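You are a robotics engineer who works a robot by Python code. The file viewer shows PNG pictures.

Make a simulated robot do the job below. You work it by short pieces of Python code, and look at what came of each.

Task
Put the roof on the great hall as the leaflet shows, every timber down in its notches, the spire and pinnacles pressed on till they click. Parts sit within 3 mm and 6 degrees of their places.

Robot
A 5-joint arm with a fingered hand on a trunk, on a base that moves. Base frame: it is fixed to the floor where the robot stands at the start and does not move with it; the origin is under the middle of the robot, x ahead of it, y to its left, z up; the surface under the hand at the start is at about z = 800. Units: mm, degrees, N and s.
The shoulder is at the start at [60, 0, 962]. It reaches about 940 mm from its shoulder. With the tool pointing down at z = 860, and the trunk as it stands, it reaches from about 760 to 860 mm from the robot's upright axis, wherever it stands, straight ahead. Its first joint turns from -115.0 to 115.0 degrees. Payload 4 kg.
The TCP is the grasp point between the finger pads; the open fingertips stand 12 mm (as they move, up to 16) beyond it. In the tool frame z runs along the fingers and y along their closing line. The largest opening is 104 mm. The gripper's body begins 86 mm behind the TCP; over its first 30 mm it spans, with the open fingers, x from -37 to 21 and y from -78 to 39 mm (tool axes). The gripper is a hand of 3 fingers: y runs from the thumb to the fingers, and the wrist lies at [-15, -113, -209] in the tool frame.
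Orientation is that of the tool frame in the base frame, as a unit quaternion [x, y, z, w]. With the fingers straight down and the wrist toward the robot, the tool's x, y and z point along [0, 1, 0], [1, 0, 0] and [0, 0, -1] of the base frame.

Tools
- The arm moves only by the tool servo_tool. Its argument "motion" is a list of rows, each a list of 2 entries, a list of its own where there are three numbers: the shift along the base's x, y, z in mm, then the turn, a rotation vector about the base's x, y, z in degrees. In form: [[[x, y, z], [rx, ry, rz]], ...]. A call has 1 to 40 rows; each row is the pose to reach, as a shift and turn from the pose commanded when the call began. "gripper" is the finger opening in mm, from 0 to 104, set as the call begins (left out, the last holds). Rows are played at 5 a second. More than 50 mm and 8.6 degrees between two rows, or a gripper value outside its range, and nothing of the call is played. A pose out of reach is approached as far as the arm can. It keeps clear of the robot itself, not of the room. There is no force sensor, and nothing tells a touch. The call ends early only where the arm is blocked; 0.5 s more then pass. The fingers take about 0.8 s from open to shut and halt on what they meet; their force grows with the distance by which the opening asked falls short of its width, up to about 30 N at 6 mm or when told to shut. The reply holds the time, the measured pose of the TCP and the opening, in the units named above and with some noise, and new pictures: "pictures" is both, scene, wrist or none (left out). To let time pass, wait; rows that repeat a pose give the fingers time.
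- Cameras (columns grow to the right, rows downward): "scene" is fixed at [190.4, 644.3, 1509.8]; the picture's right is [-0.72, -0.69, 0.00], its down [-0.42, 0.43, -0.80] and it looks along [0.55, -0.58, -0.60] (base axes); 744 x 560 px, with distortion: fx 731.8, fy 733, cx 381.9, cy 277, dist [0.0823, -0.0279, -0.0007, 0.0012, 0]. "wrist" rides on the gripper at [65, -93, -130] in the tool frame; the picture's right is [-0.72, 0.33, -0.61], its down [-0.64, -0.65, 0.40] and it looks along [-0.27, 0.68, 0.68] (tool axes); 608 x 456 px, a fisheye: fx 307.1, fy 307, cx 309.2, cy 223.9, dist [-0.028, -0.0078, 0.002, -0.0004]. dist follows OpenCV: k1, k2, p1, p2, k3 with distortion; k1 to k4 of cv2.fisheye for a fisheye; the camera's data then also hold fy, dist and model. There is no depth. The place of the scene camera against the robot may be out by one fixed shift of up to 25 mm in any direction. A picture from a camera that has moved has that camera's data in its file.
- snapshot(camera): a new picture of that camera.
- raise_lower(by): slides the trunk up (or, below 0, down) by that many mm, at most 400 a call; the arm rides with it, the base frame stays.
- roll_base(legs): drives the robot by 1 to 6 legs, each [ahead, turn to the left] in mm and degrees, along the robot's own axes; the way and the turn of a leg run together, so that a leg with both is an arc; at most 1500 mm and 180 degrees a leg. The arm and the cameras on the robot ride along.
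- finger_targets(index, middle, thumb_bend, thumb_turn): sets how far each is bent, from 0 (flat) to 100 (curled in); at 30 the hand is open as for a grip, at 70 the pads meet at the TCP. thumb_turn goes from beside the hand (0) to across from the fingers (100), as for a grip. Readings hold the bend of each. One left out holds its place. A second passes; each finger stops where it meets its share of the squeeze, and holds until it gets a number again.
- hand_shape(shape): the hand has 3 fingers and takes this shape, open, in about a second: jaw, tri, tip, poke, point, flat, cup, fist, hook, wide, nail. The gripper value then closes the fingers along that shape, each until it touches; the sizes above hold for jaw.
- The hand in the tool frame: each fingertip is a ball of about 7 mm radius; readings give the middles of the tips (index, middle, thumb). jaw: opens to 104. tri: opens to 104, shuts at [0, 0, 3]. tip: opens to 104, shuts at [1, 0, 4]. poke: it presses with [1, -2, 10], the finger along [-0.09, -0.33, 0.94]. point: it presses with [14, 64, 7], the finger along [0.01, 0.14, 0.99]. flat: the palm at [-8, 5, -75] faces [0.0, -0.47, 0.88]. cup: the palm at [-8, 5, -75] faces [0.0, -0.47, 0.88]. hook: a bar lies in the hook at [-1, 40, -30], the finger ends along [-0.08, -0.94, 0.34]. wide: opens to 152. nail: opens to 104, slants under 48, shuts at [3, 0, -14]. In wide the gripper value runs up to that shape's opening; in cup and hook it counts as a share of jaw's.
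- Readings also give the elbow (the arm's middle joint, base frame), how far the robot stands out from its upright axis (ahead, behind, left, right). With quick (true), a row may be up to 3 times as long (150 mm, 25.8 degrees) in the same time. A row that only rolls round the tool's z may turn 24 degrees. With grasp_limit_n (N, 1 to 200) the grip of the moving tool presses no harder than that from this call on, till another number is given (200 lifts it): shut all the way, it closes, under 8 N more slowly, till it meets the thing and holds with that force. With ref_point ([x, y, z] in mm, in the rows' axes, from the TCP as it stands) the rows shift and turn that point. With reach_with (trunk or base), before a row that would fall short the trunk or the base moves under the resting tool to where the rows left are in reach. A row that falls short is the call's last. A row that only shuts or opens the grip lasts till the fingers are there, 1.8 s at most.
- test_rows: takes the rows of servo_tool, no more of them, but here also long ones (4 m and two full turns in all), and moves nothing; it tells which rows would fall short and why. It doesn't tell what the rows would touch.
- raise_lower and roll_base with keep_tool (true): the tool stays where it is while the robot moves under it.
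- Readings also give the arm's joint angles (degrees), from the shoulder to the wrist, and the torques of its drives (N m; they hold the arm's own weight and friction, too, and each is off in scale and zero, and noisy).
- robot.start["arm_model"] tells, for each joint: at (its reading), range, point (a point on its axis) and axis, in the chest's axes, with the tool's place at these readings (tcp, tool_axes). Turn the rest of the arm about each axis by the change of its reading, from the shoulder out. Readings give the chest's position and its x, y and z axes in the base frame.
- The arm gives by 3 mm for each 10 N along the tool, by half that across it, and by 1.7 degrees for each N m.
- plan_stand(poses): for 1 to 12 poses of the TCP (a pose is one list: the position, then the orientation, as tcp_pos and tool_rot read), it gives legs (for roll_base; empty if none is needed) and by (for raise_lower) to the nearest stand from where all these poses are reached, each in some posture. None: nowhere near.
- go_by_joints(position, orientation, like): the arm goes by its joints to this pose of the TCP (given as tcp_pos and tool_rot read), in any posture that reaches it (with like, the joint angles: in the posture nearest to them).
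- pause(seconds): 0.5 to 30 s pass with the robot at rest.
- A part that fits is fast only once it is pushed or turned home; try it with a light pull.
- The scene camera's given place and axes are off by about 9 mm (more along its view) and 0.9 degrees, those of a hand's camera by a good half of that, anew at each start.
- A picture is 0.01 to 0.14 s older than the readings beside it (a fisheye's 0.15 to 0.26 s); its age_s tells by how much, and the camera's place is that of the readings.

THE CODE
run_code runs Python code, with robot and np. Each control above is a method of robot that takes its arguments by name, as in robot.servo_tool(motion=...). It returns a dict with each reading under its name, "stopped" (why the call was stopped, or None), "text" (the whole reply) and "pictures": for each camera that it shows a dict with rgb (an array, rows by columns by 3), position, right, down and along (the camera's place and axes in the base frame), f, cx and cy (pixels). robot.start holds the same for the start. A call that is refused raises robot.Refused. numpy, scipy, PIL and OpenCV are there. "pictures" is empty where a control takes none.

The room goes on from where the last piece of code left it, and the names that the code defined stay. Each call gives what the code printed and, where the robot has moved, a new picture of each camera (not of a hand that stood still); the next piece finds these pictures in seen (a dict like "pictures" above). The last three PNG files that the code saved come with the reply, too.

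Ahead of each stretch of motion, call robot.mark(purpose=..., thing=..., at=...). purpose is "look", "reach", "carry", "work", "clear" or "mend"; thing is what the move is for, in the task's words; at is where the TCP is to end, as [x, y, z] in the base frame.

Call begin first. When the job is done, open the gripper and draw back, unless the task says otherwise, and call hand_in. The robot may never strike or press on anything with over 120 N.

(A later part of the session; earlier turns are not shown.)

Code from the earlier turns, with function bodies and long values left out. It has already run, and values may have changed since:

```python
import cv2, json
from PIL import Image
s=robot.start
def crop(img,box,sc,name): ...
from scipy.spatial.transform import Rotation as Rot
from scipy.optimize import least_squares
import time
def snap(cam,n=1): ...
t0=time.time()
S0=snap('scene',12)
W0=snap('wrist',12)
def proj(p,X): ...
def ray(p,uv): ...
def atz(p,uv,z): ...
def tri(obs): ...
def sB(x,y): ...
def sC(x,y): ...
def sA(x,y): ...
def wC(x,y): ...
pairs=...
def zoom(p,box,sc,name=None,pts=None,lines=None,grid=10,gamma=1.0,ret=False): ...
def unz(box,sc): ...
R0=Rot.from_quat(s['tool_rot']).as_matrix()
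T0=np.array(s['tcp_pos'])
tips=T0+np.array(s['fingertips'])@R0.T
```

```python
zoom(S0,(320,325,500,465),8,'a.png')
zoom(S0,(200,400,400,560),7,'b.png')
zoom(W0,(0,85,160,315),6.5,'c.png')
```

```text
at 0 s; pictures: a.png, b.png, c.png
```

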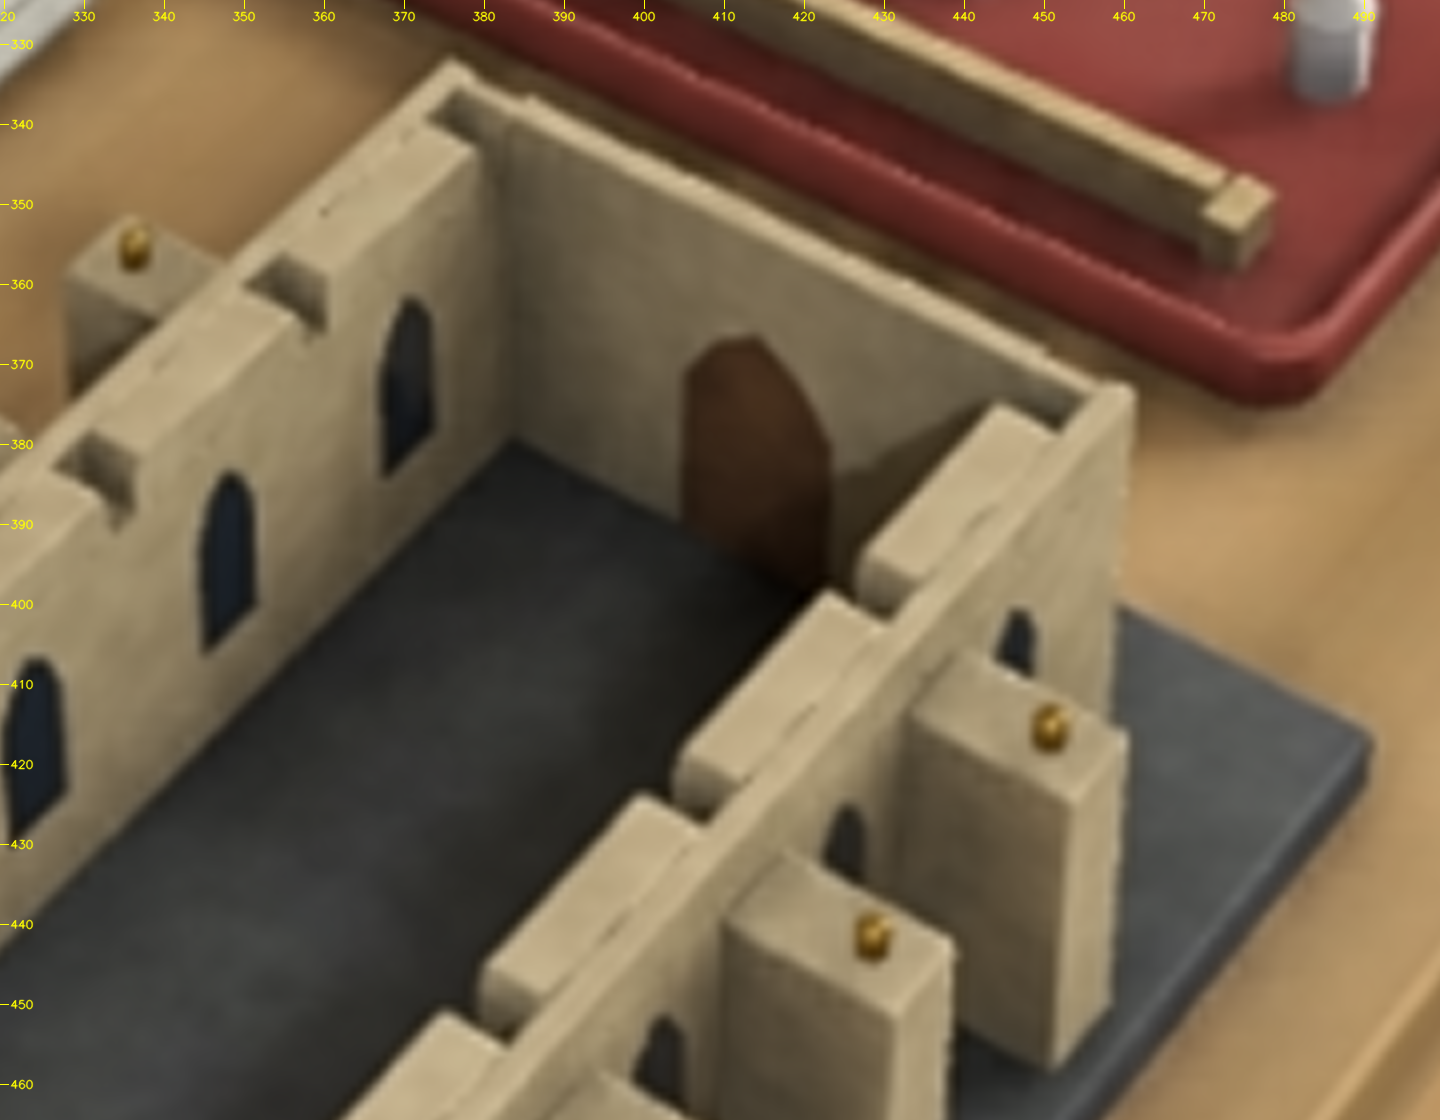

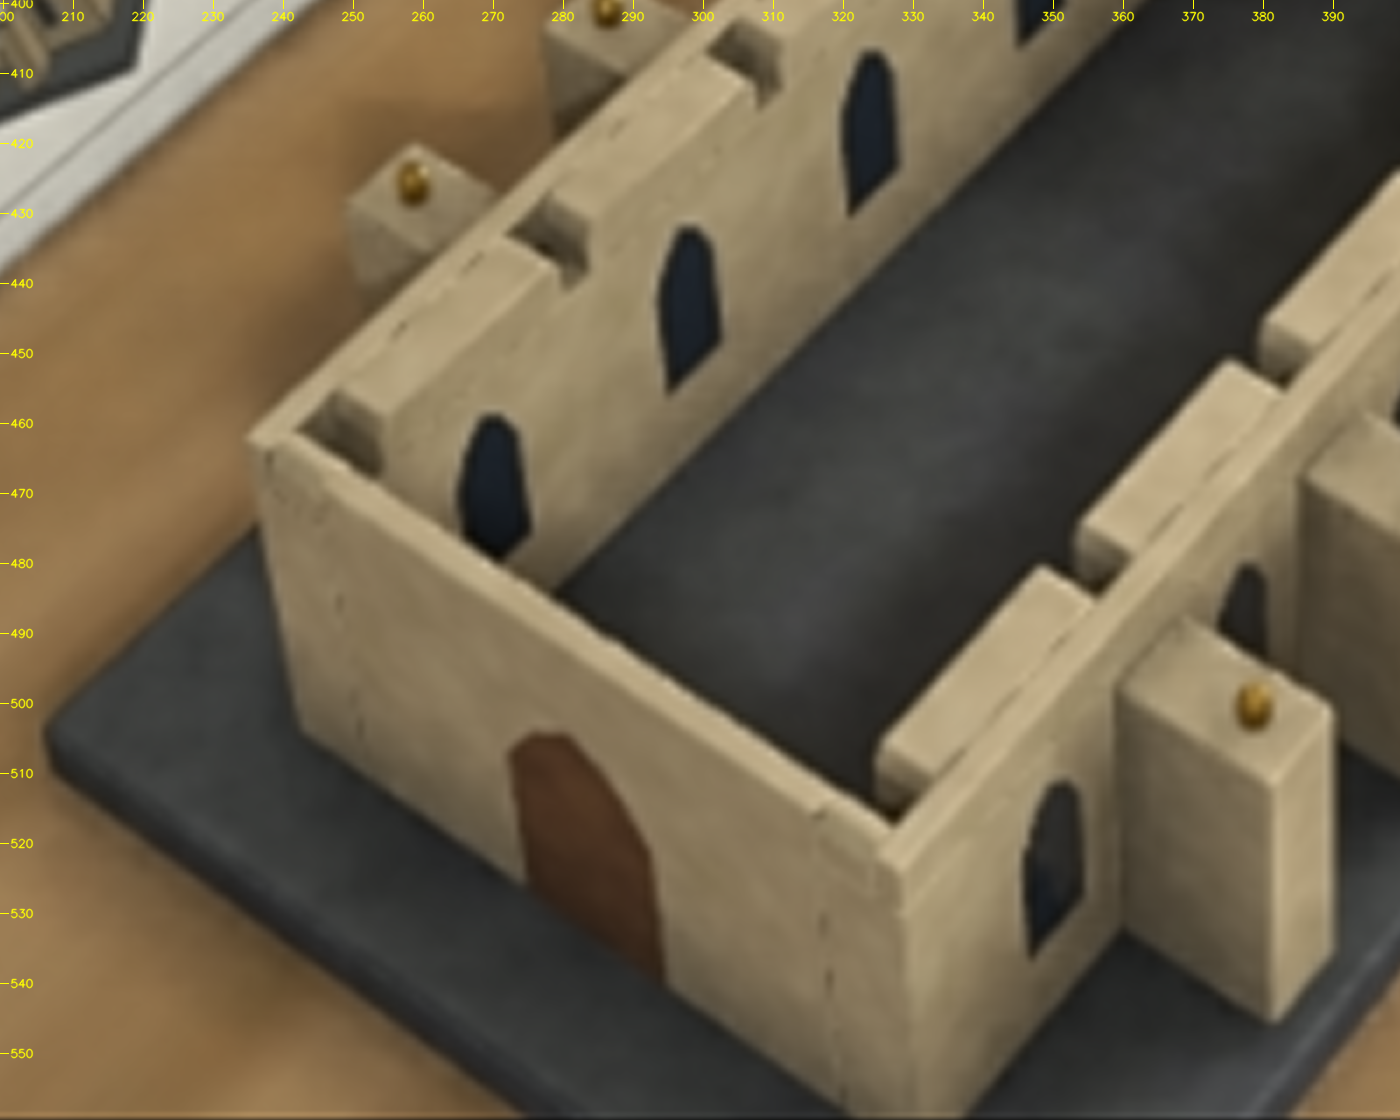

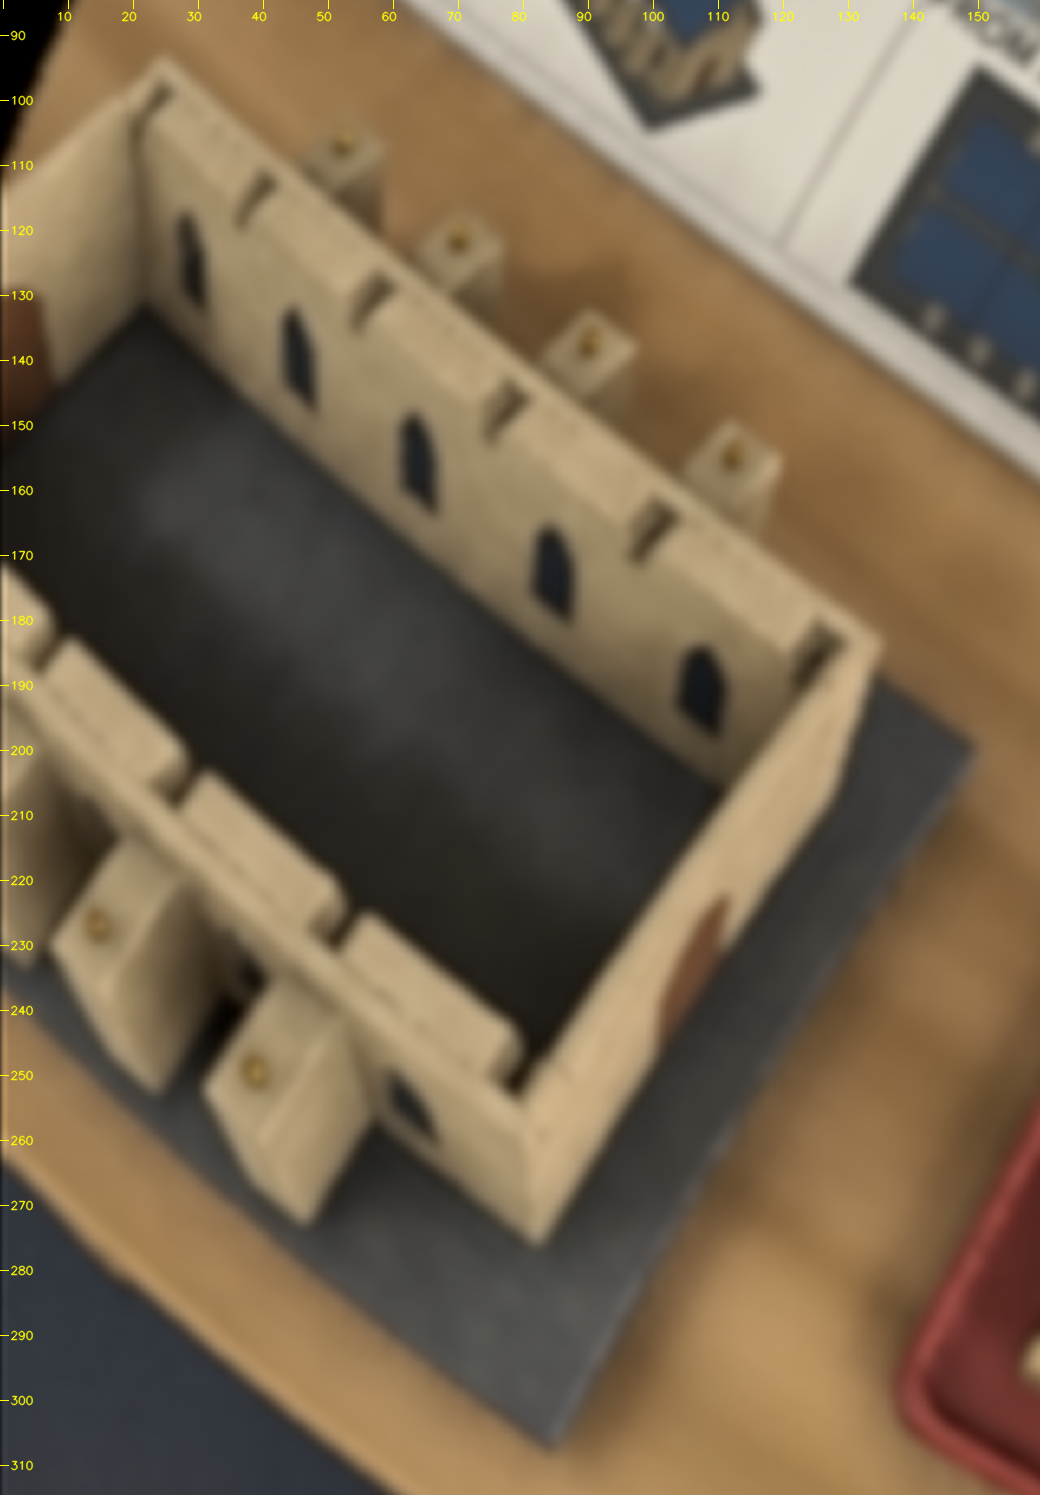

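```python
def Rz(a): a=np.radians(a); return np.array([[np.cos(a),-np.sin(a),0],[np.sin(a),np.cos(a),0],[0,0,1]])
def RV(v): return Rot.from_rotvec(np.radians(v)).as_matrix()
def camR(p): 
    R=np.array([p['right'],p['down'],p['along']]).T; U,_,V=np.linalg.svd(R); return U@V
def withpose(p,pos,R):
    q={k:p[k] for k in('f','fy','cx','cy','dist','model')}
    for k in('rgb','rgbf'):
        if k in p:q[k]=p[k]
    q.update(position=pos,right=R[:,0],down=R[:,1],along=R[:,2]); return q
P={}; PR={}   # values, priors (mean,sigma)
def par(n,v,sig=None):
    if n not in P: P[n]=np.atleast_1d(np.array(v,float)).copy()
    if sig is not None: PR[n]=(np.atleast_1d(np.array(v,float)).copy(),np.ones(len(P[n]))*sig)
par('s_t',[0,0,0],16); par('s_r',[0,0,0],0.7); par('w_t',[0,0,0],[3,3,6]); par('w_r',[0,0,0],0.5)
PICS={}
def addpic(n,p):
    PICS[n]=p; p['R']=camR(p); p['name']=n
    if p['model']=='fisheye': par('e_t'+n,[0,0,0],0.4); par('e_r'+n,[0,0,0],0.2)
def cam(n,P_=None):
    P_=P if P_ is None else P_; p=PICS[n] if isinstance(n,str) else n
    R=p['R'] if 'R' in p else camR(p)
    if p['model']=='fisheye':
        pos=p['position']+R@P_['w_t']; R=R@RV(P_['w_r']); nm=p.get('name')
        if nm and 'e_t'+nm in P_: pos=pos+P_['e_t'+nm]; R=RV(P_['e_r'+nm])@R
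        return withpose(p,pos,R)
    return withpose(p,p['position']+P_['s_t'],R@RV(P_['s_r']))
addpic('S0',S0); addpic('W0',W0)
par('hall',[580,280,7]); 
for n,v in dict(W2=60,L2=118,zt=880,zb=808,pitch=44,sx=78,zs=868,bx=88,bw=9,zbu=865,Bx=95,By=135,Wi=45,Li=113).items(): par(n,v)
def H(P_,x,y,z): h=P_['hall']; return np.array([h[0],h[1],0])+Rz(h[2])@np.array([float(np.squeeze(x)),float(np.squeeze(y)),float(np.squeeze(z))])
OBS=[]
def ob(pic,fn,uv,sig=0.5,tag=''): OBS.append((pic,fn,np.array(uv,float),sig,tag))
za=unz((320,325,500,465),8); zb_=unz((200,400,400,560),7); zc=unz((0,85,160,315),6.5)
def stud(sd,i): return lambda P:H(P,sd*P['sx'],(1.5-i)*P['pitch'],P['zs'])
for sd,i,uv in [(1,0,zb_(414,183)),(1,1,zb_(607,10)),(1,2,sC(470,230)),(1,3,za(135,247)),(-1,3,za(1050,727)),(-1,2,za(873,937)),(-1,1,sC(840,601)),(-1,0,zb_(1254,705))]: ob('S0',stud(sd,i),uv,0.4,f'stud{sd}{i}')
for sd,i,uv in [(1,0,zc(343,147)),(1,1,zc(459,241)),(1,2,zc(589,343)),(1,3,zc(732,456)),(-1,3,zc(255,1072)),(-1,2,zc(97,926))]: ob('W0',stud(sd,i),uv,0.4,f'stud{sd}{i}')
def cor(a,b,X,Y,Z): return lambda P:H(P,a*P[X],b*P[Y],P[Z])
ob('S0',cor(1,-1,'W2','L2','zt'),za(452,57)); ob('S0',cor(-1,-1,'W2','L2','zt'),za(1136,390)); ob('S0',cor(1,1,'W2','L2','zt'),zb_(245,437)); ob('S0',cor(-1,1,'W2','L2','zt'),zb_(903,868))
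ob('S0',cor(1,1,'W2','L2','zb'),zb_(302,730)); ob('S0',cor(1,-1,'Wi','Li','zb'),za(512,436)); ob('S0',cor(-1,-1,'Bx','By','zb'),za(1378,738),1); ob('S0',cor(1,1,'Bx','By','zb'),zb_(40,735),1)
ob('W0',cor(1,1,'W2','L2','zt'),zc(163,55)); ob('W0',cor(1,-1,'W2','L2','zt'),zc(884,640)); ob('W0',cor(-1,-1,'W2','L2','zb'),zc(538,1248)); ob('W0',cor(1,-1,'W2','L2','zb'),zc(835,795),1)
ob('W0',cor(1,1,'Wi','Li','zb'),zc(145,305)); ob('W0',cor(1,-1,'Bx','By','zb'),zc(980,748),1); ob('W0',cor(-1,-1,'Bx','By','zb'),zc(553,1452),1)
def but(sd,i,e,Z): return lambda P:H(P,sd*P['bx'],(1.5-i)*P['pitch']+e*P['bw'],P[Z])
for a,uv in [((-1,3,1,'zbu'),za(1070,800)),((-1,3,-1,'zbu'),za(1130,735)),((-1,3,1,'zb'),za(1053,1072)),((-1,3,-1,'zb'),za(1112,1003)),((-1,0,1,'zbu'),zb_(1272,778)),((-1,0,-1,'zbu'),zb_(1336,710)),((-1,0,1,'zb'),zb_(1275,1025)),((-1,0,-1,'zb'),zb_(1336,950)),((1,0,1,'zbu'),zb_(346,203)),((1,0,-1,'zbu'),zb_(414,141)),((1,3,1,'zbu'),za(66,270)),((1,3,-1,'zbu'),za(129,214))]: ob('S0',but(*a),uv,0.5,str(a))
for a,uv in [((-1,3,1,'zbu'),zc(200,1087)),((-1,3,-1,'zb'),zc(305,1227)),((-1,2,1,'zbu'),zc(50,943)),((-1,2,-1,'zb'),zc(157,1097)),((1,3,1,'zbu'),zc(732,418)),((1,3,-1,'zbu'),zc(785,460)),((1,2,1,'zbu'),zc(592,307)),((1,2,-1,'zbu'),zc(640,346))]: ob('W0',but(*a),uv,0.5,str(a))
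def freept(n,obs,sig=0.7):
    X,_=tri([(cam(a),b) for a,b in obs]); par('p_'+n,X)
    for a,b in obs: ob(a,lambda P,n=n:P['p_'+n],b,sig,n)
for k in ['leaf TR','leaf BR','leaf BL','pinA tip','pinB tip','pinC tip','pinD','pinE','pinF','roofA c1','roofA c2','purl end1','purl end2','roofC']:
    freept(k,[('S0',pairs[k][0]),('W0',pairs[k][1])],0.8)
zs_=unz((480,0,744,200),5); zw_=unz((220,150,480,440),4.5)
for i,(a,b) in enumerate([(zs_(122,712),zw_(478,322)),(zs_(163,690),zw_(550,397)),(zs_(598,877),zw_(155,1145))]):
    ob('S0',lambda P,i=i:tips[i],a,1.5,'tip'); ob('W0',lambda P,i=i:tips[i],b,4,'tip')
EXTRA=[]
EXTRA.append(lambda P:[(P['p_'+k][2]-P['p_pinA tip'][2])/0.7 for k in ['pinB tip','pinC tip','pinD','pinE','pinF']]+[(P['zb'][0]-808)/8])
def solve(free=None,show=True,obs=None,extra=None):
    obs=OBS if obs is None else obs; extra=EXTRA if extra is None else extra
    free=list(P) if free is None else free
    idx=np.cumsum([0]+[len(P[n]) for n in free])
    def unpack(x):
        Q=dict(P); 
        for n,a,b in zip(free,idx[:-1],idx[1:]): Q[n]=x[a:b]
        return Q
    def res(x):
        Q=unpack(x); out=[]
        for pn in names:
            oo=by[pn]; X=np.array([o[1](Q) for o in oo]); out.append(((proj(cam(pn,Q),X)-uvs[pn])/sg[pn]).ravel())
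        for n in free:
            if n in PR: out.append((Q[n]-PR[n][0])/PR[n][1])
        for e in extra: out.append(np.ravel(e(Q)))
        return np.concatenate(out)
    by={}
    for o in obs: by.setdefault(o[0],[]).append(o)
    names=list(by); uvs={n:np.array([o[2] for o in by[n]]) for n in names}; sg={n:np.array([[o[3]] for o in by[n]]) for n in names}
    r=least_squares(res,np.concatenate([P[n] for n in free]),loss='soft_l1',f_scale=2,x_scale='jac')
    P.update({k:v.copy() for k,v in unpack(r.x).items()})
    sd=np.sqrt(np.diag(np.linalg.pinv(r.jac.T@r.jac)))
    if show:
        print('cost',r.cost,'n',len(r.fun))
        for n,a,b in zip(free,idx[:-1],idx[1:]): print(n,np.round(P[n],2).tolist(),'+-',np.round(sd[a:b],2).tolist())
        for o in obs:
            e=proj(cam(o[0]),o[1](P))[0]-o[2]
            if np.hypot(*e)>2.5*o[3] or o[4]=='tip': print('  res',o[0],o[4],o[2],e)
solve()
```

```text
cost 25.226189318526615 n 190
s_t [-9.22, 6.9, -13.94] +- [5.85, 8.12, 4.76]
s_r [-0.72, -0.42, 0.4] +- [0.13, 0.33, 0.25]
w_t [-0.89, -5.37, 16.65] +- [1.25, 1.72, 2.63]
w_r [0.03, 0.02, -0.11] +- [0.3, 0.28, 0.31]
e_tW0 [0.07, 0.04, -0.01] +- [0.4, 0.4, 0.4]
e_rW0 [-0.01, -0.0, 0.01] +- [0.19, 0.19, 0.19]
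hall [587.55, 279.76, 7.78] +- [2.66, 3.23, 0.39]
W2 [62.5] +- [0.79]
L2 [122.79] +- [1.49]
zt [881.58] +- [3.69]
zb [810.76] +- [4.44]
pitch [45.34] +- [0.55]
sx [82.16] +- [1.0]
zs [871.82] +- [3.77]
bx [90.5] +- [1.1]
bw [7.71] +- [0.18]
zbu [869.34] +- [3.8]
Bx [96.38] +- [1.39]
By [145.72] +- [1.9]
Wi [47.43] +- [0.86]
Li [117.59] +- [1.59]
p_leaf TR [935.18, 155.1, 1065.26] +- [5.85, 3.37, 2.41]
p_leaf BR [788.12, 133.71, 803.29] +- [4.42, 2.87, 5.1]
p_leaf BL [728.2, 552.17, 800.83] +- [5.43, 6.2, 5.31]
p_pinA tip [614.24, 1.62, 841.21] +- [2.4, 2.49, 4.5]
p_pinB tip [656.64, -109.52, 841.21] +- [2.92, 3.56, 4.54]
p_pinC tip [701.46, -108.18, 841.22] +- [3.37, 3.66, 4.55]
p_pinD [790.17, -125.43, 841.21] +- [4.43, 4.15, 4.55]
p_pinE [811.71, -84.12, 841.22] +- [4.63, 3.82, 4.54]
p_pinF [879.91, 22.69, 841.18] +- [5.42, 3.39, 4.52]
p_roofA c1 [673.58, 23.52, 802.15] +- [3.12, 2.67, 5.26]
p_roofA c2 [669.46, -53.54, 803.98] +- [3.3, 3.41, 5.61]
p_purl end1 [598.6, 47.19, 812.77] +- [2.32, 2.32, 4.93]
p_purl end2 [834.53, 81.58, 813.76] +- [5.03, 3.09, 5.15]
p_roofC [670.13, -188.29, 798.73] +- [4.25, 6.07, 6.96]
  res S0 tip [504. 142.] [0.2 0.6]
  res W0 tip [325.8 221.2] [-1.4 -0.6]
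  res S0 tip [512.2 137.6] [ 0.2 -0.4]
  res W0 tip [341.8 237.8] [ 1.2 -1.4]
  res S0 tip [599.2 175. ] [-0.6  0.1]
  res W0 tip [254.1 404.1] [ 0.2 -2.2]
at 0 s; pictures: none, as the robot has not moved
```

```python
def ortho(c,x0,x1,y0,y1,z,sc,name=None,grid=50,gamma=1):
    # top view: x up, y left
    xs=np.arange(x1,x0,-1/sc); ys=np.arange(y1,y0,-1/sc)
    X,Y=np.meshgrid(xs,ys,indexing='ij'); pts=np.stack([X.ravel(),Y.ravel(),np.full(X.size,z)],1)
    uv=proj(c,pts).reshape(len(xs),len(ys),2).astype(np.float32)
    im=cv2.remap(c['rgb'],uv[...,0],uv[...,1],cv2.INTER_CUBIC); im=(255*(im/255.)**gamma).astype(np.uint8)
    if grid:
        for x in range(int(np.ceil(x0/grid))*grid,int(x1),grid):
            r=int((x1-x)*sc); cv2.putText(im,str(x),(2,r-2),0,0.4,(255,255,0),1,cv2.LINE_AA)
            for y in range(int(np.ceil(y0/grid))*grid,int(y1),grid):
                cc=int((y1-y)*sc); cv2.drawMarker(im,(cc,r),(255,255,0),0,6,1)
        for y in range(int(np.ceil(y0/grid))*grid,int(y1),grid): cv2.putText(im,str(y),(int((y1-y)*sc)-10,12),0,0.4,(255,255,0),1,cv2.LINE_AA)
    if name: Image.fromarray(im).save(name)
    return im
cs=cam('S0');cw=cam('W0')
ortho(cs,300,1150,-750,750,800,1,'a.png'); ortho(cw,100,1150,-750,750,800,1,'b.png')
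zoom(W0,(0,300,250,456),5,'c.png',gamma=0.6)
zr=unz((400,130,570,240),8)
for n,uv in [('t1',(178,452)),('g1',(285,492)),('t2',(395,535)),('t3',(512,578)),('g2',(632,626))]: print(n,atz(cs,zr(*uv),802))
for n,uv in [('t1',(308,105)),('g1',(432,135)),('t2',(538,180)),('t3',(660,210)),('g2',(785,245)),('t4',(903,283))]: print(n,atz(cs,zr(*uv),862),atz(cs,zr(*uv),872))
print('table',atz(cs,[(722,152),(457,85),(470,560),(600,335)],800))
```

```text
t1 [[ 946.8 -241.8  802. ]]
g1 [[ 917.1 -245.   802. ]]
t2 [[ 886.8 -247.6  802. ]]
t3 [[ 856.  -251.2  802. ]]
g2 [[ 824.1 -253.4  802. ]]
t1 [[ 961.7 -301.8  862. ]] [[ 949.4 -286.8  872. ]]
g1 [[ 931.3 -309.7  862. ]] [[ 919.4 -294.6  872. ]]
t2 [[ 899.9 -309.2  862. ]] [[ 888.6 -294.   872. ]]
t3 [[ 871.  -316.5  862. ]] [[ 860.1 -301.2  872. ]]
g2 [[ 840.8 -322.2  862. ]] [[ 830.4 -306.9  872. ]]
t4 [[ 811.5 -325.7  862. ]] [[ 801.6 -310.3  872. ]]
table [[ 605.9 -729.5  800. ]
 [1191.5 -642.5  800. ]
 [ 416.2  286.2  800. ]
 [ 497.9 -107.8  800. ]]
at 0 s; pictures: a.png, b.png, c.png
```

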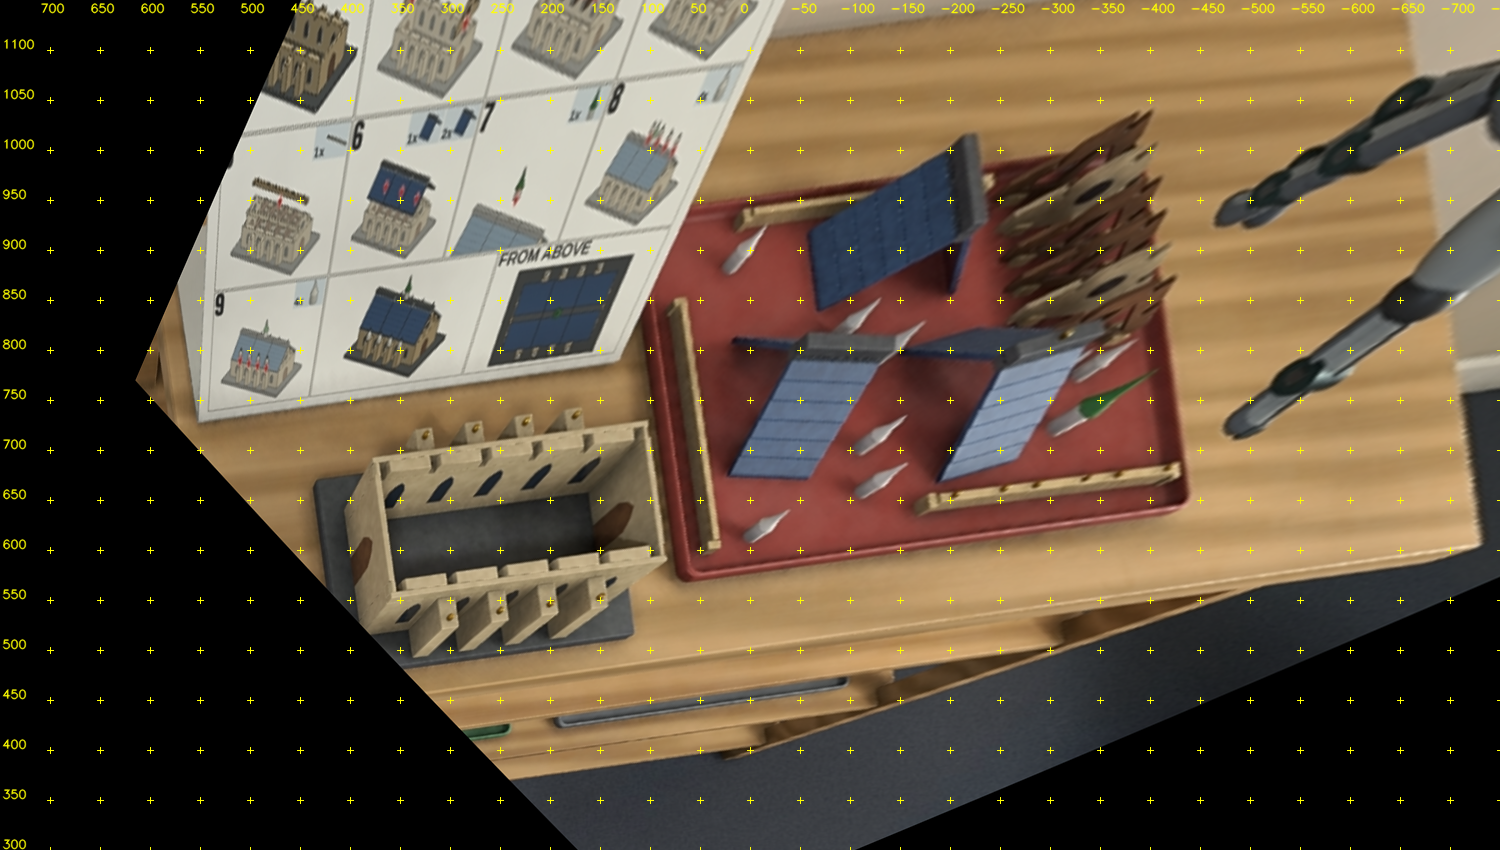

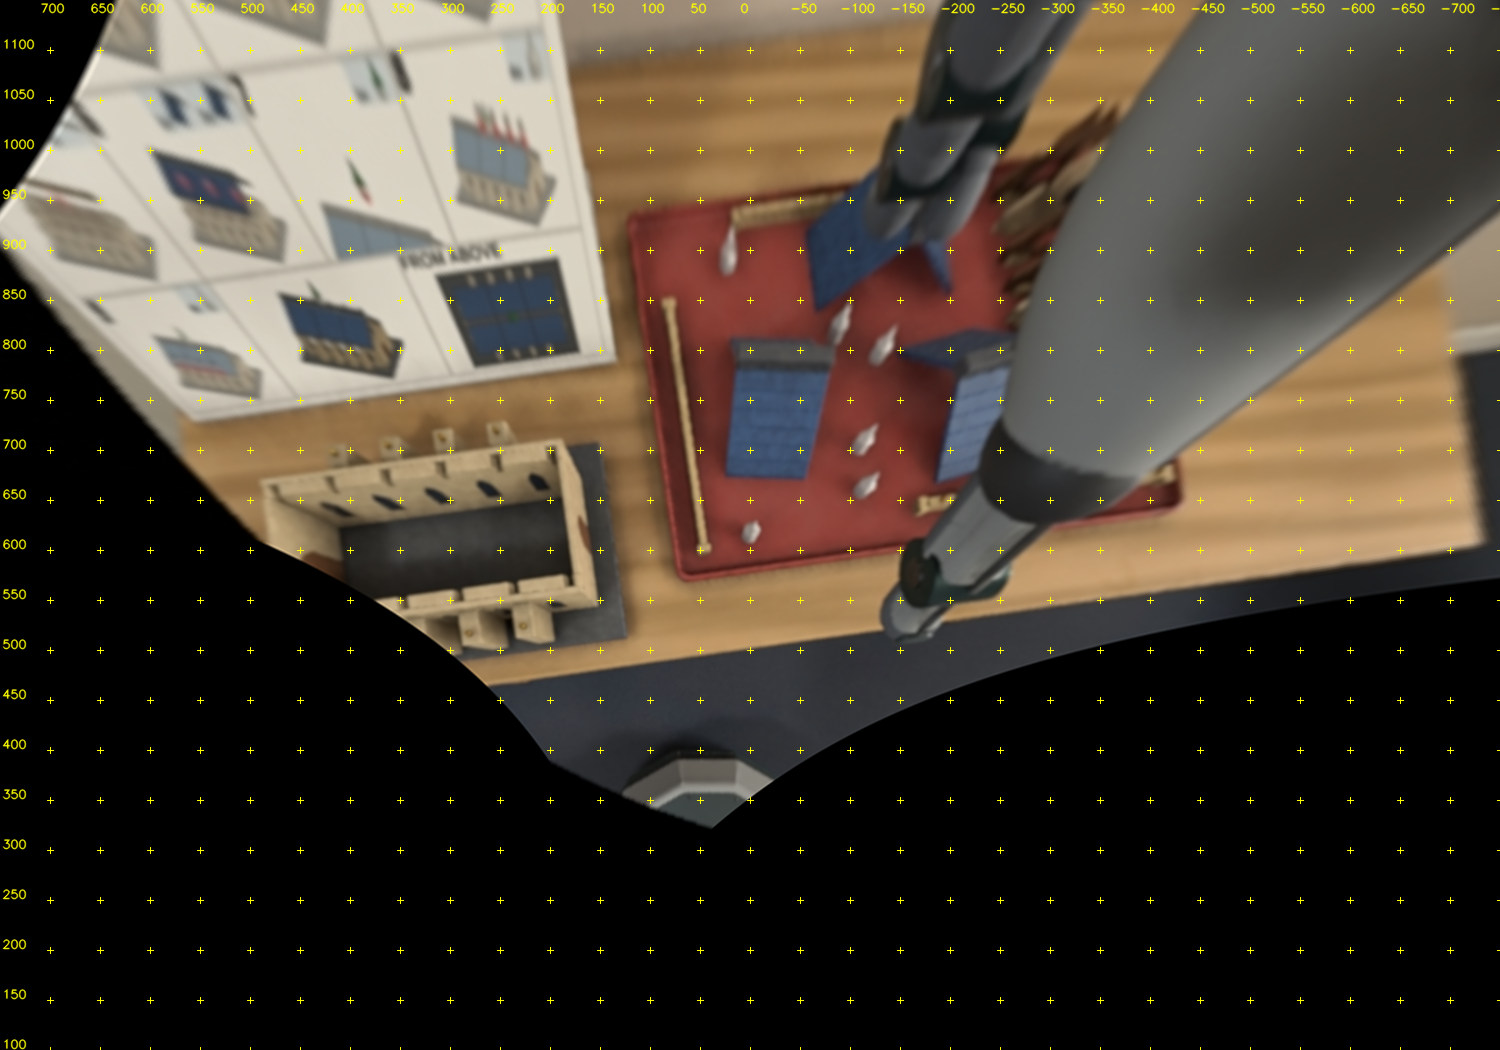

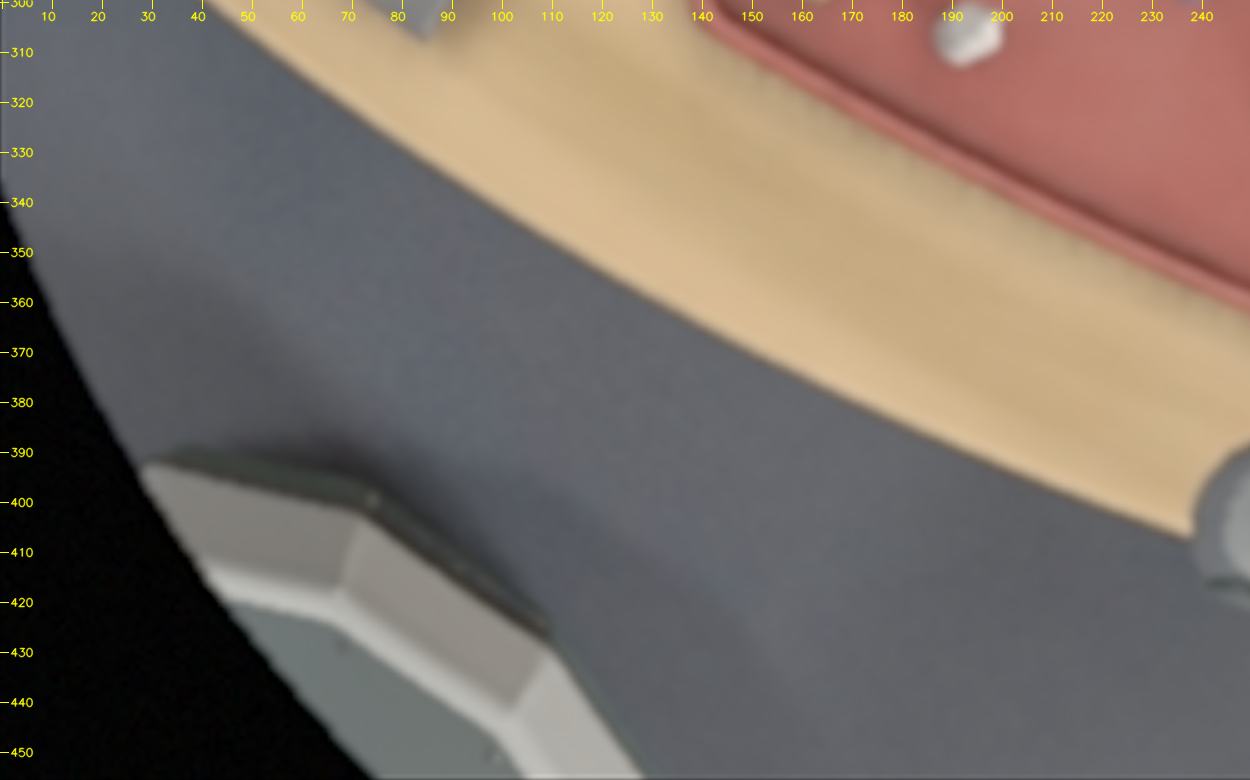

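```python
TY=8.0; RT=Rz(TY)
def toT(X): return np.array(X,float)@RT if np.shape(X)[-1]==3 else np.array(X,float)@RT[:2,:2]
def frT(X): return np.array(X,float)@RT.T if np.shape(X)[-1]==3 else np.array(X,float)@RT[:2,:2].T
zoom(S0,(440,140,744,560),3.3,'a.png',gamma=0.7)
ortho(cs,-300,2200,-2500,700,0,0.45,'b.png',grid=200,gamma=0.7)
print('leg foot',toT(atz(cs,[(622,431),(615,428)],0)))
print('edge',toT(atz(cs,[(722,152)],800)), toT(atz(cw,[(40,299),(140,366),(238,407),(440,441)],800)))
print('wall foot',toT(atz(cs,[(696,81),(645,132),(743,90)],0)))
AM=s['arm_model']
def fk(q):
    T=np.array(AM['tcp'],float); R=np.array(AM['tool_axes']).T.copy(); pts=[np.array(p,float) for p in AM['point']]
    for j in range(6,-1,-1):
        ax=np.array(AM['axis'][j]); 
        if np.linalg.norm(ax)<.5: continue
        M=RV(ax/np.linalg.norm(ax)*(q[j]-AM['at'][j])); c=np.array(AM['point'][j])
        T=c+M@(T-c); R=M@R
        for k in range(j+1,7): pts[k]=c+M@(pts[k]-c)
    return T,R,pts
Rm=np.array(AM['tool_axes']).T
print('w',Rm.T@(np.array(AM['point'][5])-AM['tcp']),'a',np.round(Rm.T@np.array(AM['axis'][6]),4).tolist())
print(fk([0,0,0,0,0,0,0]))
```

```text
leg foot [[ 526.8 -773.4    0. ]
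 [ 545.  -772.4    0. ]]
edge [[ 498.5 -806.7  800. ]] [[ 496.2  113.1  800. ]
 [ 494.8  -50.2  800. ]
 [ 496.9 -205.   800. ]
 [ 507.8 -817.5  800. ]]
wall foot [[ 1079.4 -3113.6     0. ]
 [ 1085.  -2452.6     0. ]
 [  864.3 -3122.3     0. ]]
w [ -15.1 -113.5 -209.3] a [-0.0001, 0.6018, 0.7987]
(array([ 95.2,  14.9, 929.6]), array([[-0. , -0.8,  0.6],
       [ 1. , -0. ,  0. ],
       [ 0. ,  0.6,  0.8]]), [array([ 60. ,  -0.1, -99.9]), array([60. , -0.1,  0.1]), array([ 60. ,  -0.1, 101.8]), array([ 97.3,  -0.1, 339.5]), array([ 60. ,  -0.1, 452.9]), array([ 59.9,  -0.1, 694.2]), array([ 60. ,  -0.1, 764.2])])
at 0 s; pictures: a.png, b.png
```

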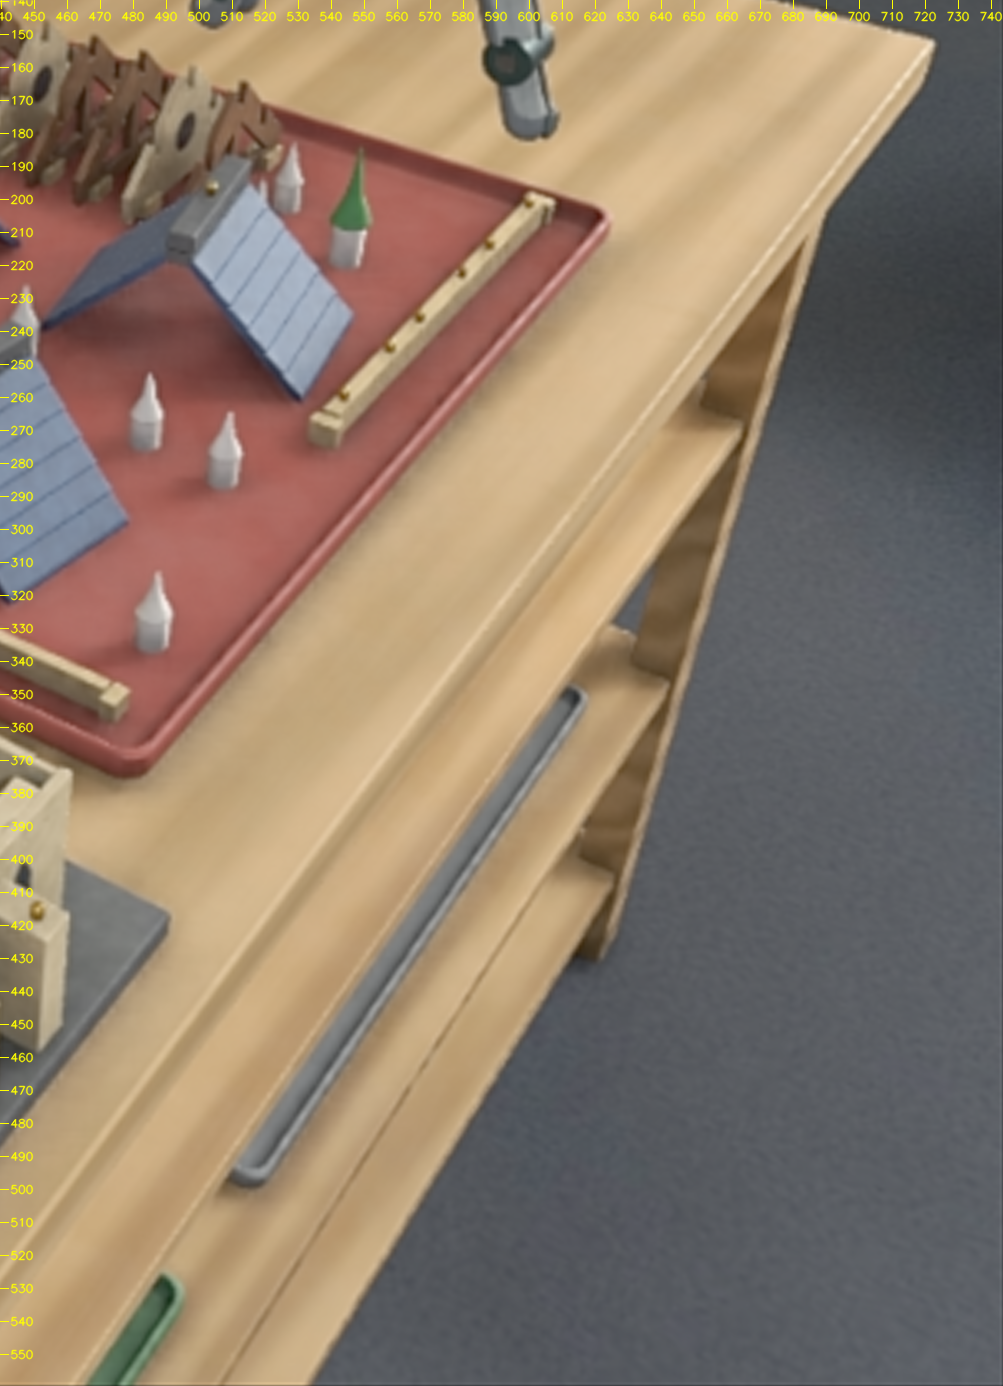

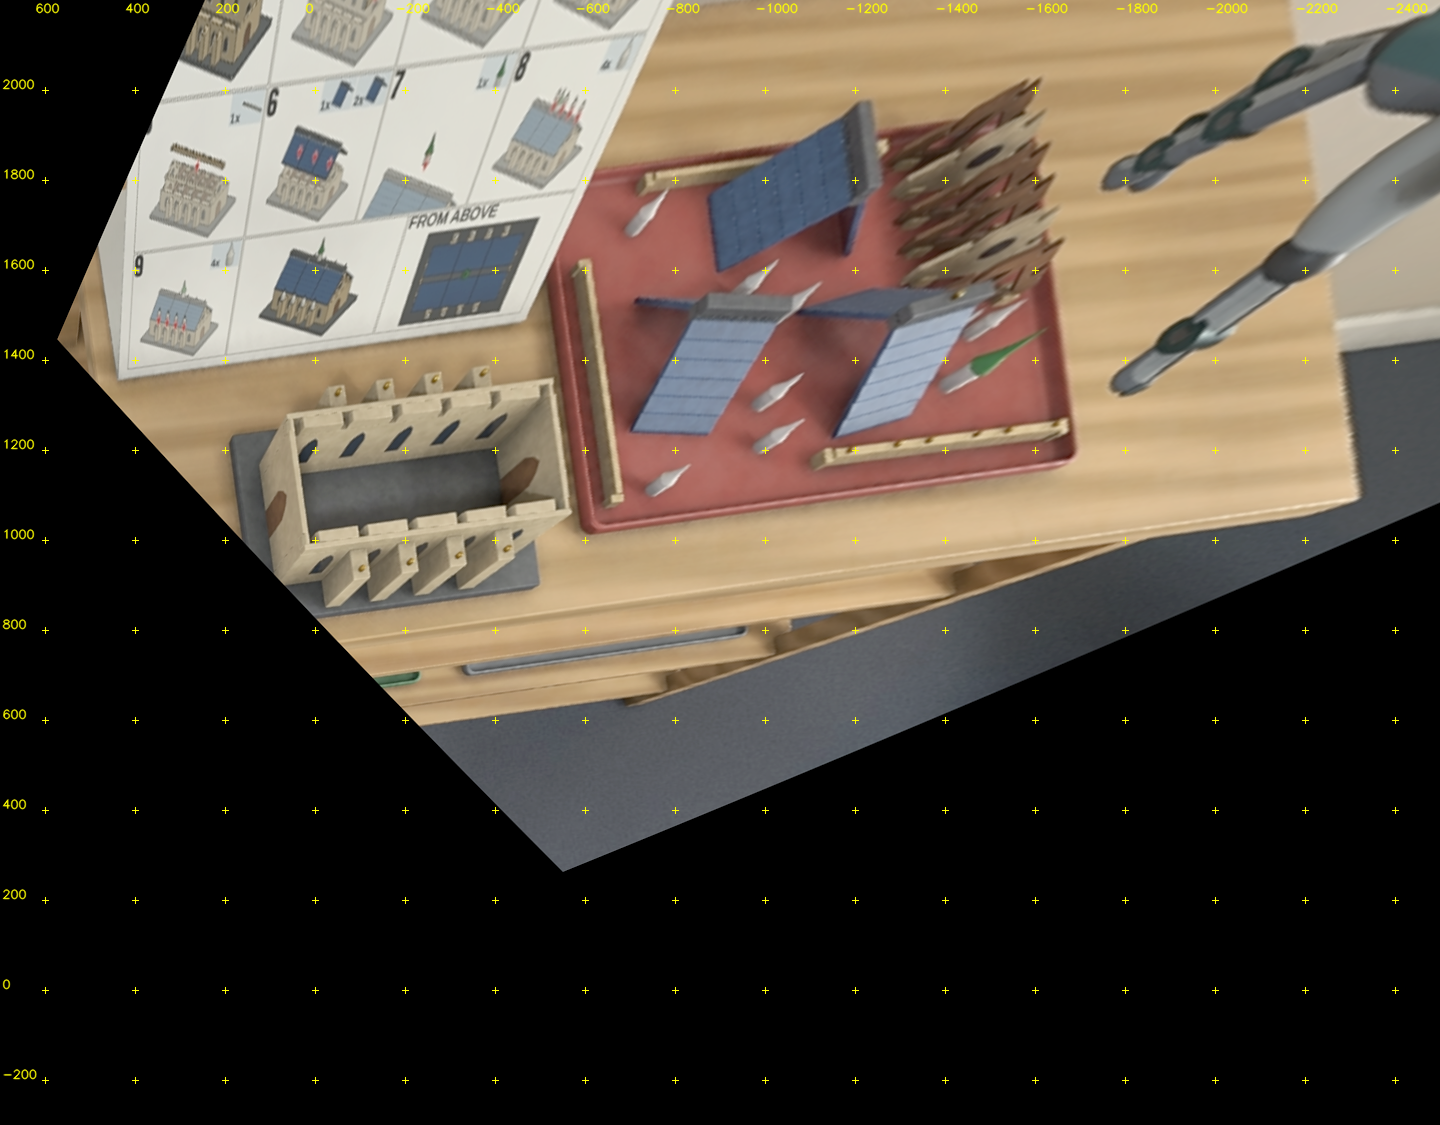

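```python
wv=np.array([-15.1,-113.5,-209.3]); av=np.array([0,0.6018,0.7987]); av/=np.linalg.norm(av); TAU0=np.degrees(np.arctan2(av[1],av[2]))
RD=np.array([[0,1,0],[1,0,0],[0,0,-1.]])
G={'st':{k:v for k,v in s.items() if k!='pictures'}}; LOG=[]
def stT(): return np.array(G['st']['tcp_pos'])
def stR(): return Rot.from_quat(G['st']['tool_rot']).as_matrix()
def chest(st=None):
    st=st or G['st']; C=np.array(st['chest axes']).T; U,_,V=np.linalg.svd(C); return np.array(st['chest position']),U@V
def shoulder():
    c,C=chest(); return c+C@np.array([60,-0.1,0.1])
def heading(): C=chest()[1]; return np.degrees(np.arctan2(C[1,0],C[0,0]))
def fkw(st=None):
    st=st or G['st']; c,C=chest(st); T,R,_=fk(st['joint angles']); return c+C@T,C@R
def Rloc(tau,rho):
    a=np.array([np.sin(np.radians(tau)),0,-np.cos(np.radians(tau))]); return RV(a*rho)@RV([0,-(tau-TAU0),0])@RD
def feas(T,tau,rho,S=None):
    S=shoulder() if S is None else S; L=Rloc(tau,rho); d=-(L@wv)[1]; D=np.array(T[:2])-S[:2]
    al=np.degrees(np.arctan2(D[1],D[0])-np.arcsin(d/np.linalg.norm(D))); return Rz(al)@L
def rvec(R): return np.degrees(Rot.from_matrix(R).as_rotvec())
def taurho(R):
    a=R@av; tau=np.degrees(np.arccos(-a[2])); al=np.degrees(np.arctan2(a[1],a[0]))
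    M=Rz(-al)@R@Rloc(tau,0).T; return tau,rvec(M)@(Rz(-al)@a),al
def nearest(T,Rd,Wt=None,S=None):
    Wt=np.eye(3) if Wt is None else Wt; t,r,_=taurho(Rd)
    o=least_squares(lambda x:Wt@rvec(feas(T,x[0],x[1],S)@Rd.T),[t,r]); return o.x[0],o.x[1],rvec(feas(T,*o.x,S)@Rd.T)
def grip_R(yaz,phi):
    # pinch axis horizontal at azimuth yaz; phi>0 leans the fingers to the right of it
    return Rz(yaz)@RV([-phi,0,0])@RD
def stand(T,R,h,u0=140):
    # base axis on the line u=u0 (table frame), heading h (table frame)
    Wp=toT(T+R@wv); a=toT(R@av); us=u0+60*np.cos(np.radians(h)); k=(Wp[0]-us)/a[0]; vs=Wp[1]-k*a[1]
    return np.array([u0,vs-60*np.sin(np.radians(h)),h]),k*np.hypot(*a[:2]),np.degrees(np.arctan2(a[1],a[0]))
def basepose(): c,_=chest(); q=toT(c); return np.array([q[0],q[1],heading()-TY])
def upd(r,reset=False,tag=''):
    if 'tcp_pos' in r:
        G['st']={k:v for k,v in r.items() if k not in('pictures',)}
        if reset: G['T'],G['R']=stT(),fkw()[1]
        LOG.append((tag,G['st'],G['T'].copy(),G['R'].copy()))
    return r
def rep():
    st=G['st']; Tf,Rf=fkw()
    print(f"t={st['t']} stop={st['stopped']} T={stT()} Tt={toT(stT())} dT={stT()-G['T']} dR={rvec(stR()@G['R'].T)} fk-dT={Tf-stT()} fk-dR={rvec(Rf@stR().T)} gap={st['finger_gap']} base={basepose()}\n  q={st['joint angles']} tq={st['joint torques']} tips={st['fingertips']}")
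G['T'],G['R']=stT(),fkw()[1]
def mkpath(wps,v=40,w=6.5,blend=25,ease=True,vend=None):
    # wps: list of (T,tau,rho); flowing path from the commanded pose
    t0,r0,_=taurho(G['R']); pts=[np.r_[G['T'],t0,r0]]+[np.r_[np.array(a,float),b,c] for a,b,c in wps]
    dense=[pts[0]]
    for a,b in zip(pts[:-1],pts[1:]):
        n=max(1,int(np.ceil(max(np.linalg.norm(b[:3]-a[:3]),np.abs(b[3:]-a[3:]).max()*5)*2)))
        dense+= [a+(b-a)*k/n for k in range(1,n+1)]
    D=np.array(dense)
    if len(pts)>2 and blend:
        m=int(blend); Dp=np.r_[2*D[0]-D[m:0:-1],D,2*D[-1]-D[-2:-m-2:-1]] if len(D)>m+1 else None
        if Dp is not None:
            k=np.ones(2*m+1)/(2*m+1); D=np.stack([np.convolve(Dp[:,i],k,'valid') for i in range(5)],1)
    S=shoulder(); Rs=[feas(d[:3],d[3],d[4],S) for d in D]
    ds=np.array([max(np.linalg.norm(D[i+1,:3]-D[i,:3])/v,np.linalg.norm(rvec(Rs[i+1]@Rs[i].T))/w) for i in range(len(D)-1)]); cs_=np.r_[0,np.cumsum(ds)]
    L=cs_[-1]
    if ease and L>1:
        n=int(np.ceil(L+1.5)); wts=np.minimum(1,np.minimum((np.arange(n)+1)*.5,(n-np.arange(n))*.34))
        while wts.sum()<L: n+=1; wts=np.minimum(1,np.minimum((np.arange(n)+1)*.5,(n-np.arange(n))*.34))
    else: wts=np.ones(max(1,int(np.ceil(L))))
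    ss=np.cumsum(wts)/wts.sum()*L
    out=[]
    for x in ss:
        d=np.array([np.interp(x,cs_,D[:,i]) for i in range(5)]) if L>0 else D[-1]; out.append((d[:3],feas(d[:3],d[3],d[4],S)))
    return out
def torows(poses): return [[(T-G['T']).tolist(),rvec(R@G['R'].T).tolist()] for T,R in poses]
def play(poses,tag='',quiet=False,**kw):
    r=robot.servo_tool(motion=torows(poses),**kw); G['T'],G['R']=np.array(poses[-1][0],float),poses[-1][1]
    upd(r,reset=bool(r['stopped']),tag=tag)
    if r['stopped'] or 'short' in r['text']: print('!!',r['text'])
    if not quiet: rep()
    return r
def test(poses): r=robot.test_rows(motion=torows(poses)); print(r['text']); return r
def drive(legs):
    r=robot.roll_base(legs=[[float(a),float(b)] for a,b in legs]); upd(r,True,'drive')
    if r['stopped']: print('!!',r['text'])
    rep(); return r
def simlegs(b,legs):
    u,v,h=b
    for d,t in legs:
        ch=d if abs(t)<1e-6 else d*np.sin(np.radians(t/2))/np.radians(t/2)
        u+=ch*np.cos(np.radians(h+t/2)); v+=ch*np.sin(np.radians(h+t/2)); h+=t
    return np.array([u,v,h])
PHI=30.5
Rg=grip_R(8,PHI); print(taurho(Rg),Rg@wv)
Tg=frT([779,-405,855]); b,rr,al=stand(Tg,Rg,0); print(b,rr,al,basepose())
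Rp=grip_R(97.8,PHI); 
for v in (82,195,308): print(stand(frT([600,v,925]),Rp,90))
print(stand(frT([899,-405,855]),Rg,0))
print(simlegs(basepose(),[[143,-6]]))
```

```text
(np.float64(46.51584186953464), np.float64(-44.38755214709163), np.float64(-25.96410382070803)) [-125.4   76.5  188. ]
[140.    1.8   0. ] 561.2573868123577 -33.964103820708026 [-0.3  0.3 -8. ]
(array([ 140., -631.,   90.]), np.float64(652.4394097977606), np.float64(55.83589617929197))
(array([ 140., -518.,   90.]), np.float64(652.4394097977607), np.float64(55.83589617929197))
(array([ 140., -405.,   90.]), np.float64(652.4394097977606), np.float64(55.83589617929197))
(array([140. ,  82.6,   0. ]), np.float64(705.9424274514186), np.float64(-33.964103820708026))
[140.1 -26.9 -14. ]
at 0 s; pictures: none, as the robot has not moved
```

```python
b0=basepose()
o=least_squares(lambda x:(simlegs(b0,[x])-stand(Tg,Rg,simlegs(b0,[x])[2])[0])[:2],[140,10]); print(o.x,simlegs(b0,[o.x]))
robot.mark(purpose='reach',thing='gable',at=Tg.tolist())
r=drive([o.x]); print(r['text'])
```

```text
[140.6  13. ] [140.   -3.3   5. ]
t=1.9 stop=None T=[ 673.2  143.2 1107.3] Tt=[ 686.6   48.1 1107.3] dT=[0. 0. 0.] dR=[-0.   0.1 -0.1] fk-dT=[-0.9  0.6  1.4] fk-dR=[ 0.  -0.1  0.1] gap=103.6 base=[137.9  -3.6   4.9]
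  q=[1.1, -2.9, 0.0, 96.5, 0.0, 49.3, -0.9] tq=[0.46, -10.38, -0.28, -11.26, 0.04, -0.76, 0.01] tips=[[6.2, 58.2, 2.9], [-11.0, 59.5, 3.2], [0.0, -59.3, 2.1]]
t: 1.9
tcp_pos: [673.2, 143.2, 1107.3]
tool_rot: [0.626, 0.78, -0.003, 0.004]
finger_gap: 103.6
shape: jaw
bend: [30.0, 30.0, 30.0, 97.0]
fingertips: [[6.2, 58.2, 2.9], [-11.0, 59.5, 3.2], [0.0, -59.3, 2.1]]
joint angles: [1.1, -2.9, 0.0, 96.5, 0.0, 49.3, -0.9]
joint torques: [0.46, -10.38, -0.28, -11.26, 0.04, -0.76, 0.01]
elbow: [217.6, 30.8, 1304.1]
trunk travel left (down, up): [-475.0, 515.0]
robot x, y, heading: [139.1, 15.2, 13.1]
stands out: [626.0, 286.0, 326.0, 326.0]
chest position: [137.1, 15.6, 962.0]
chest axes: [[0.9746, 0.2239, -0.0002], [-0.2239, 0.9746, -0.0001], [0.0001, 0.0002, 1.0]]
at 2 s; pictures: scene, wrist
```

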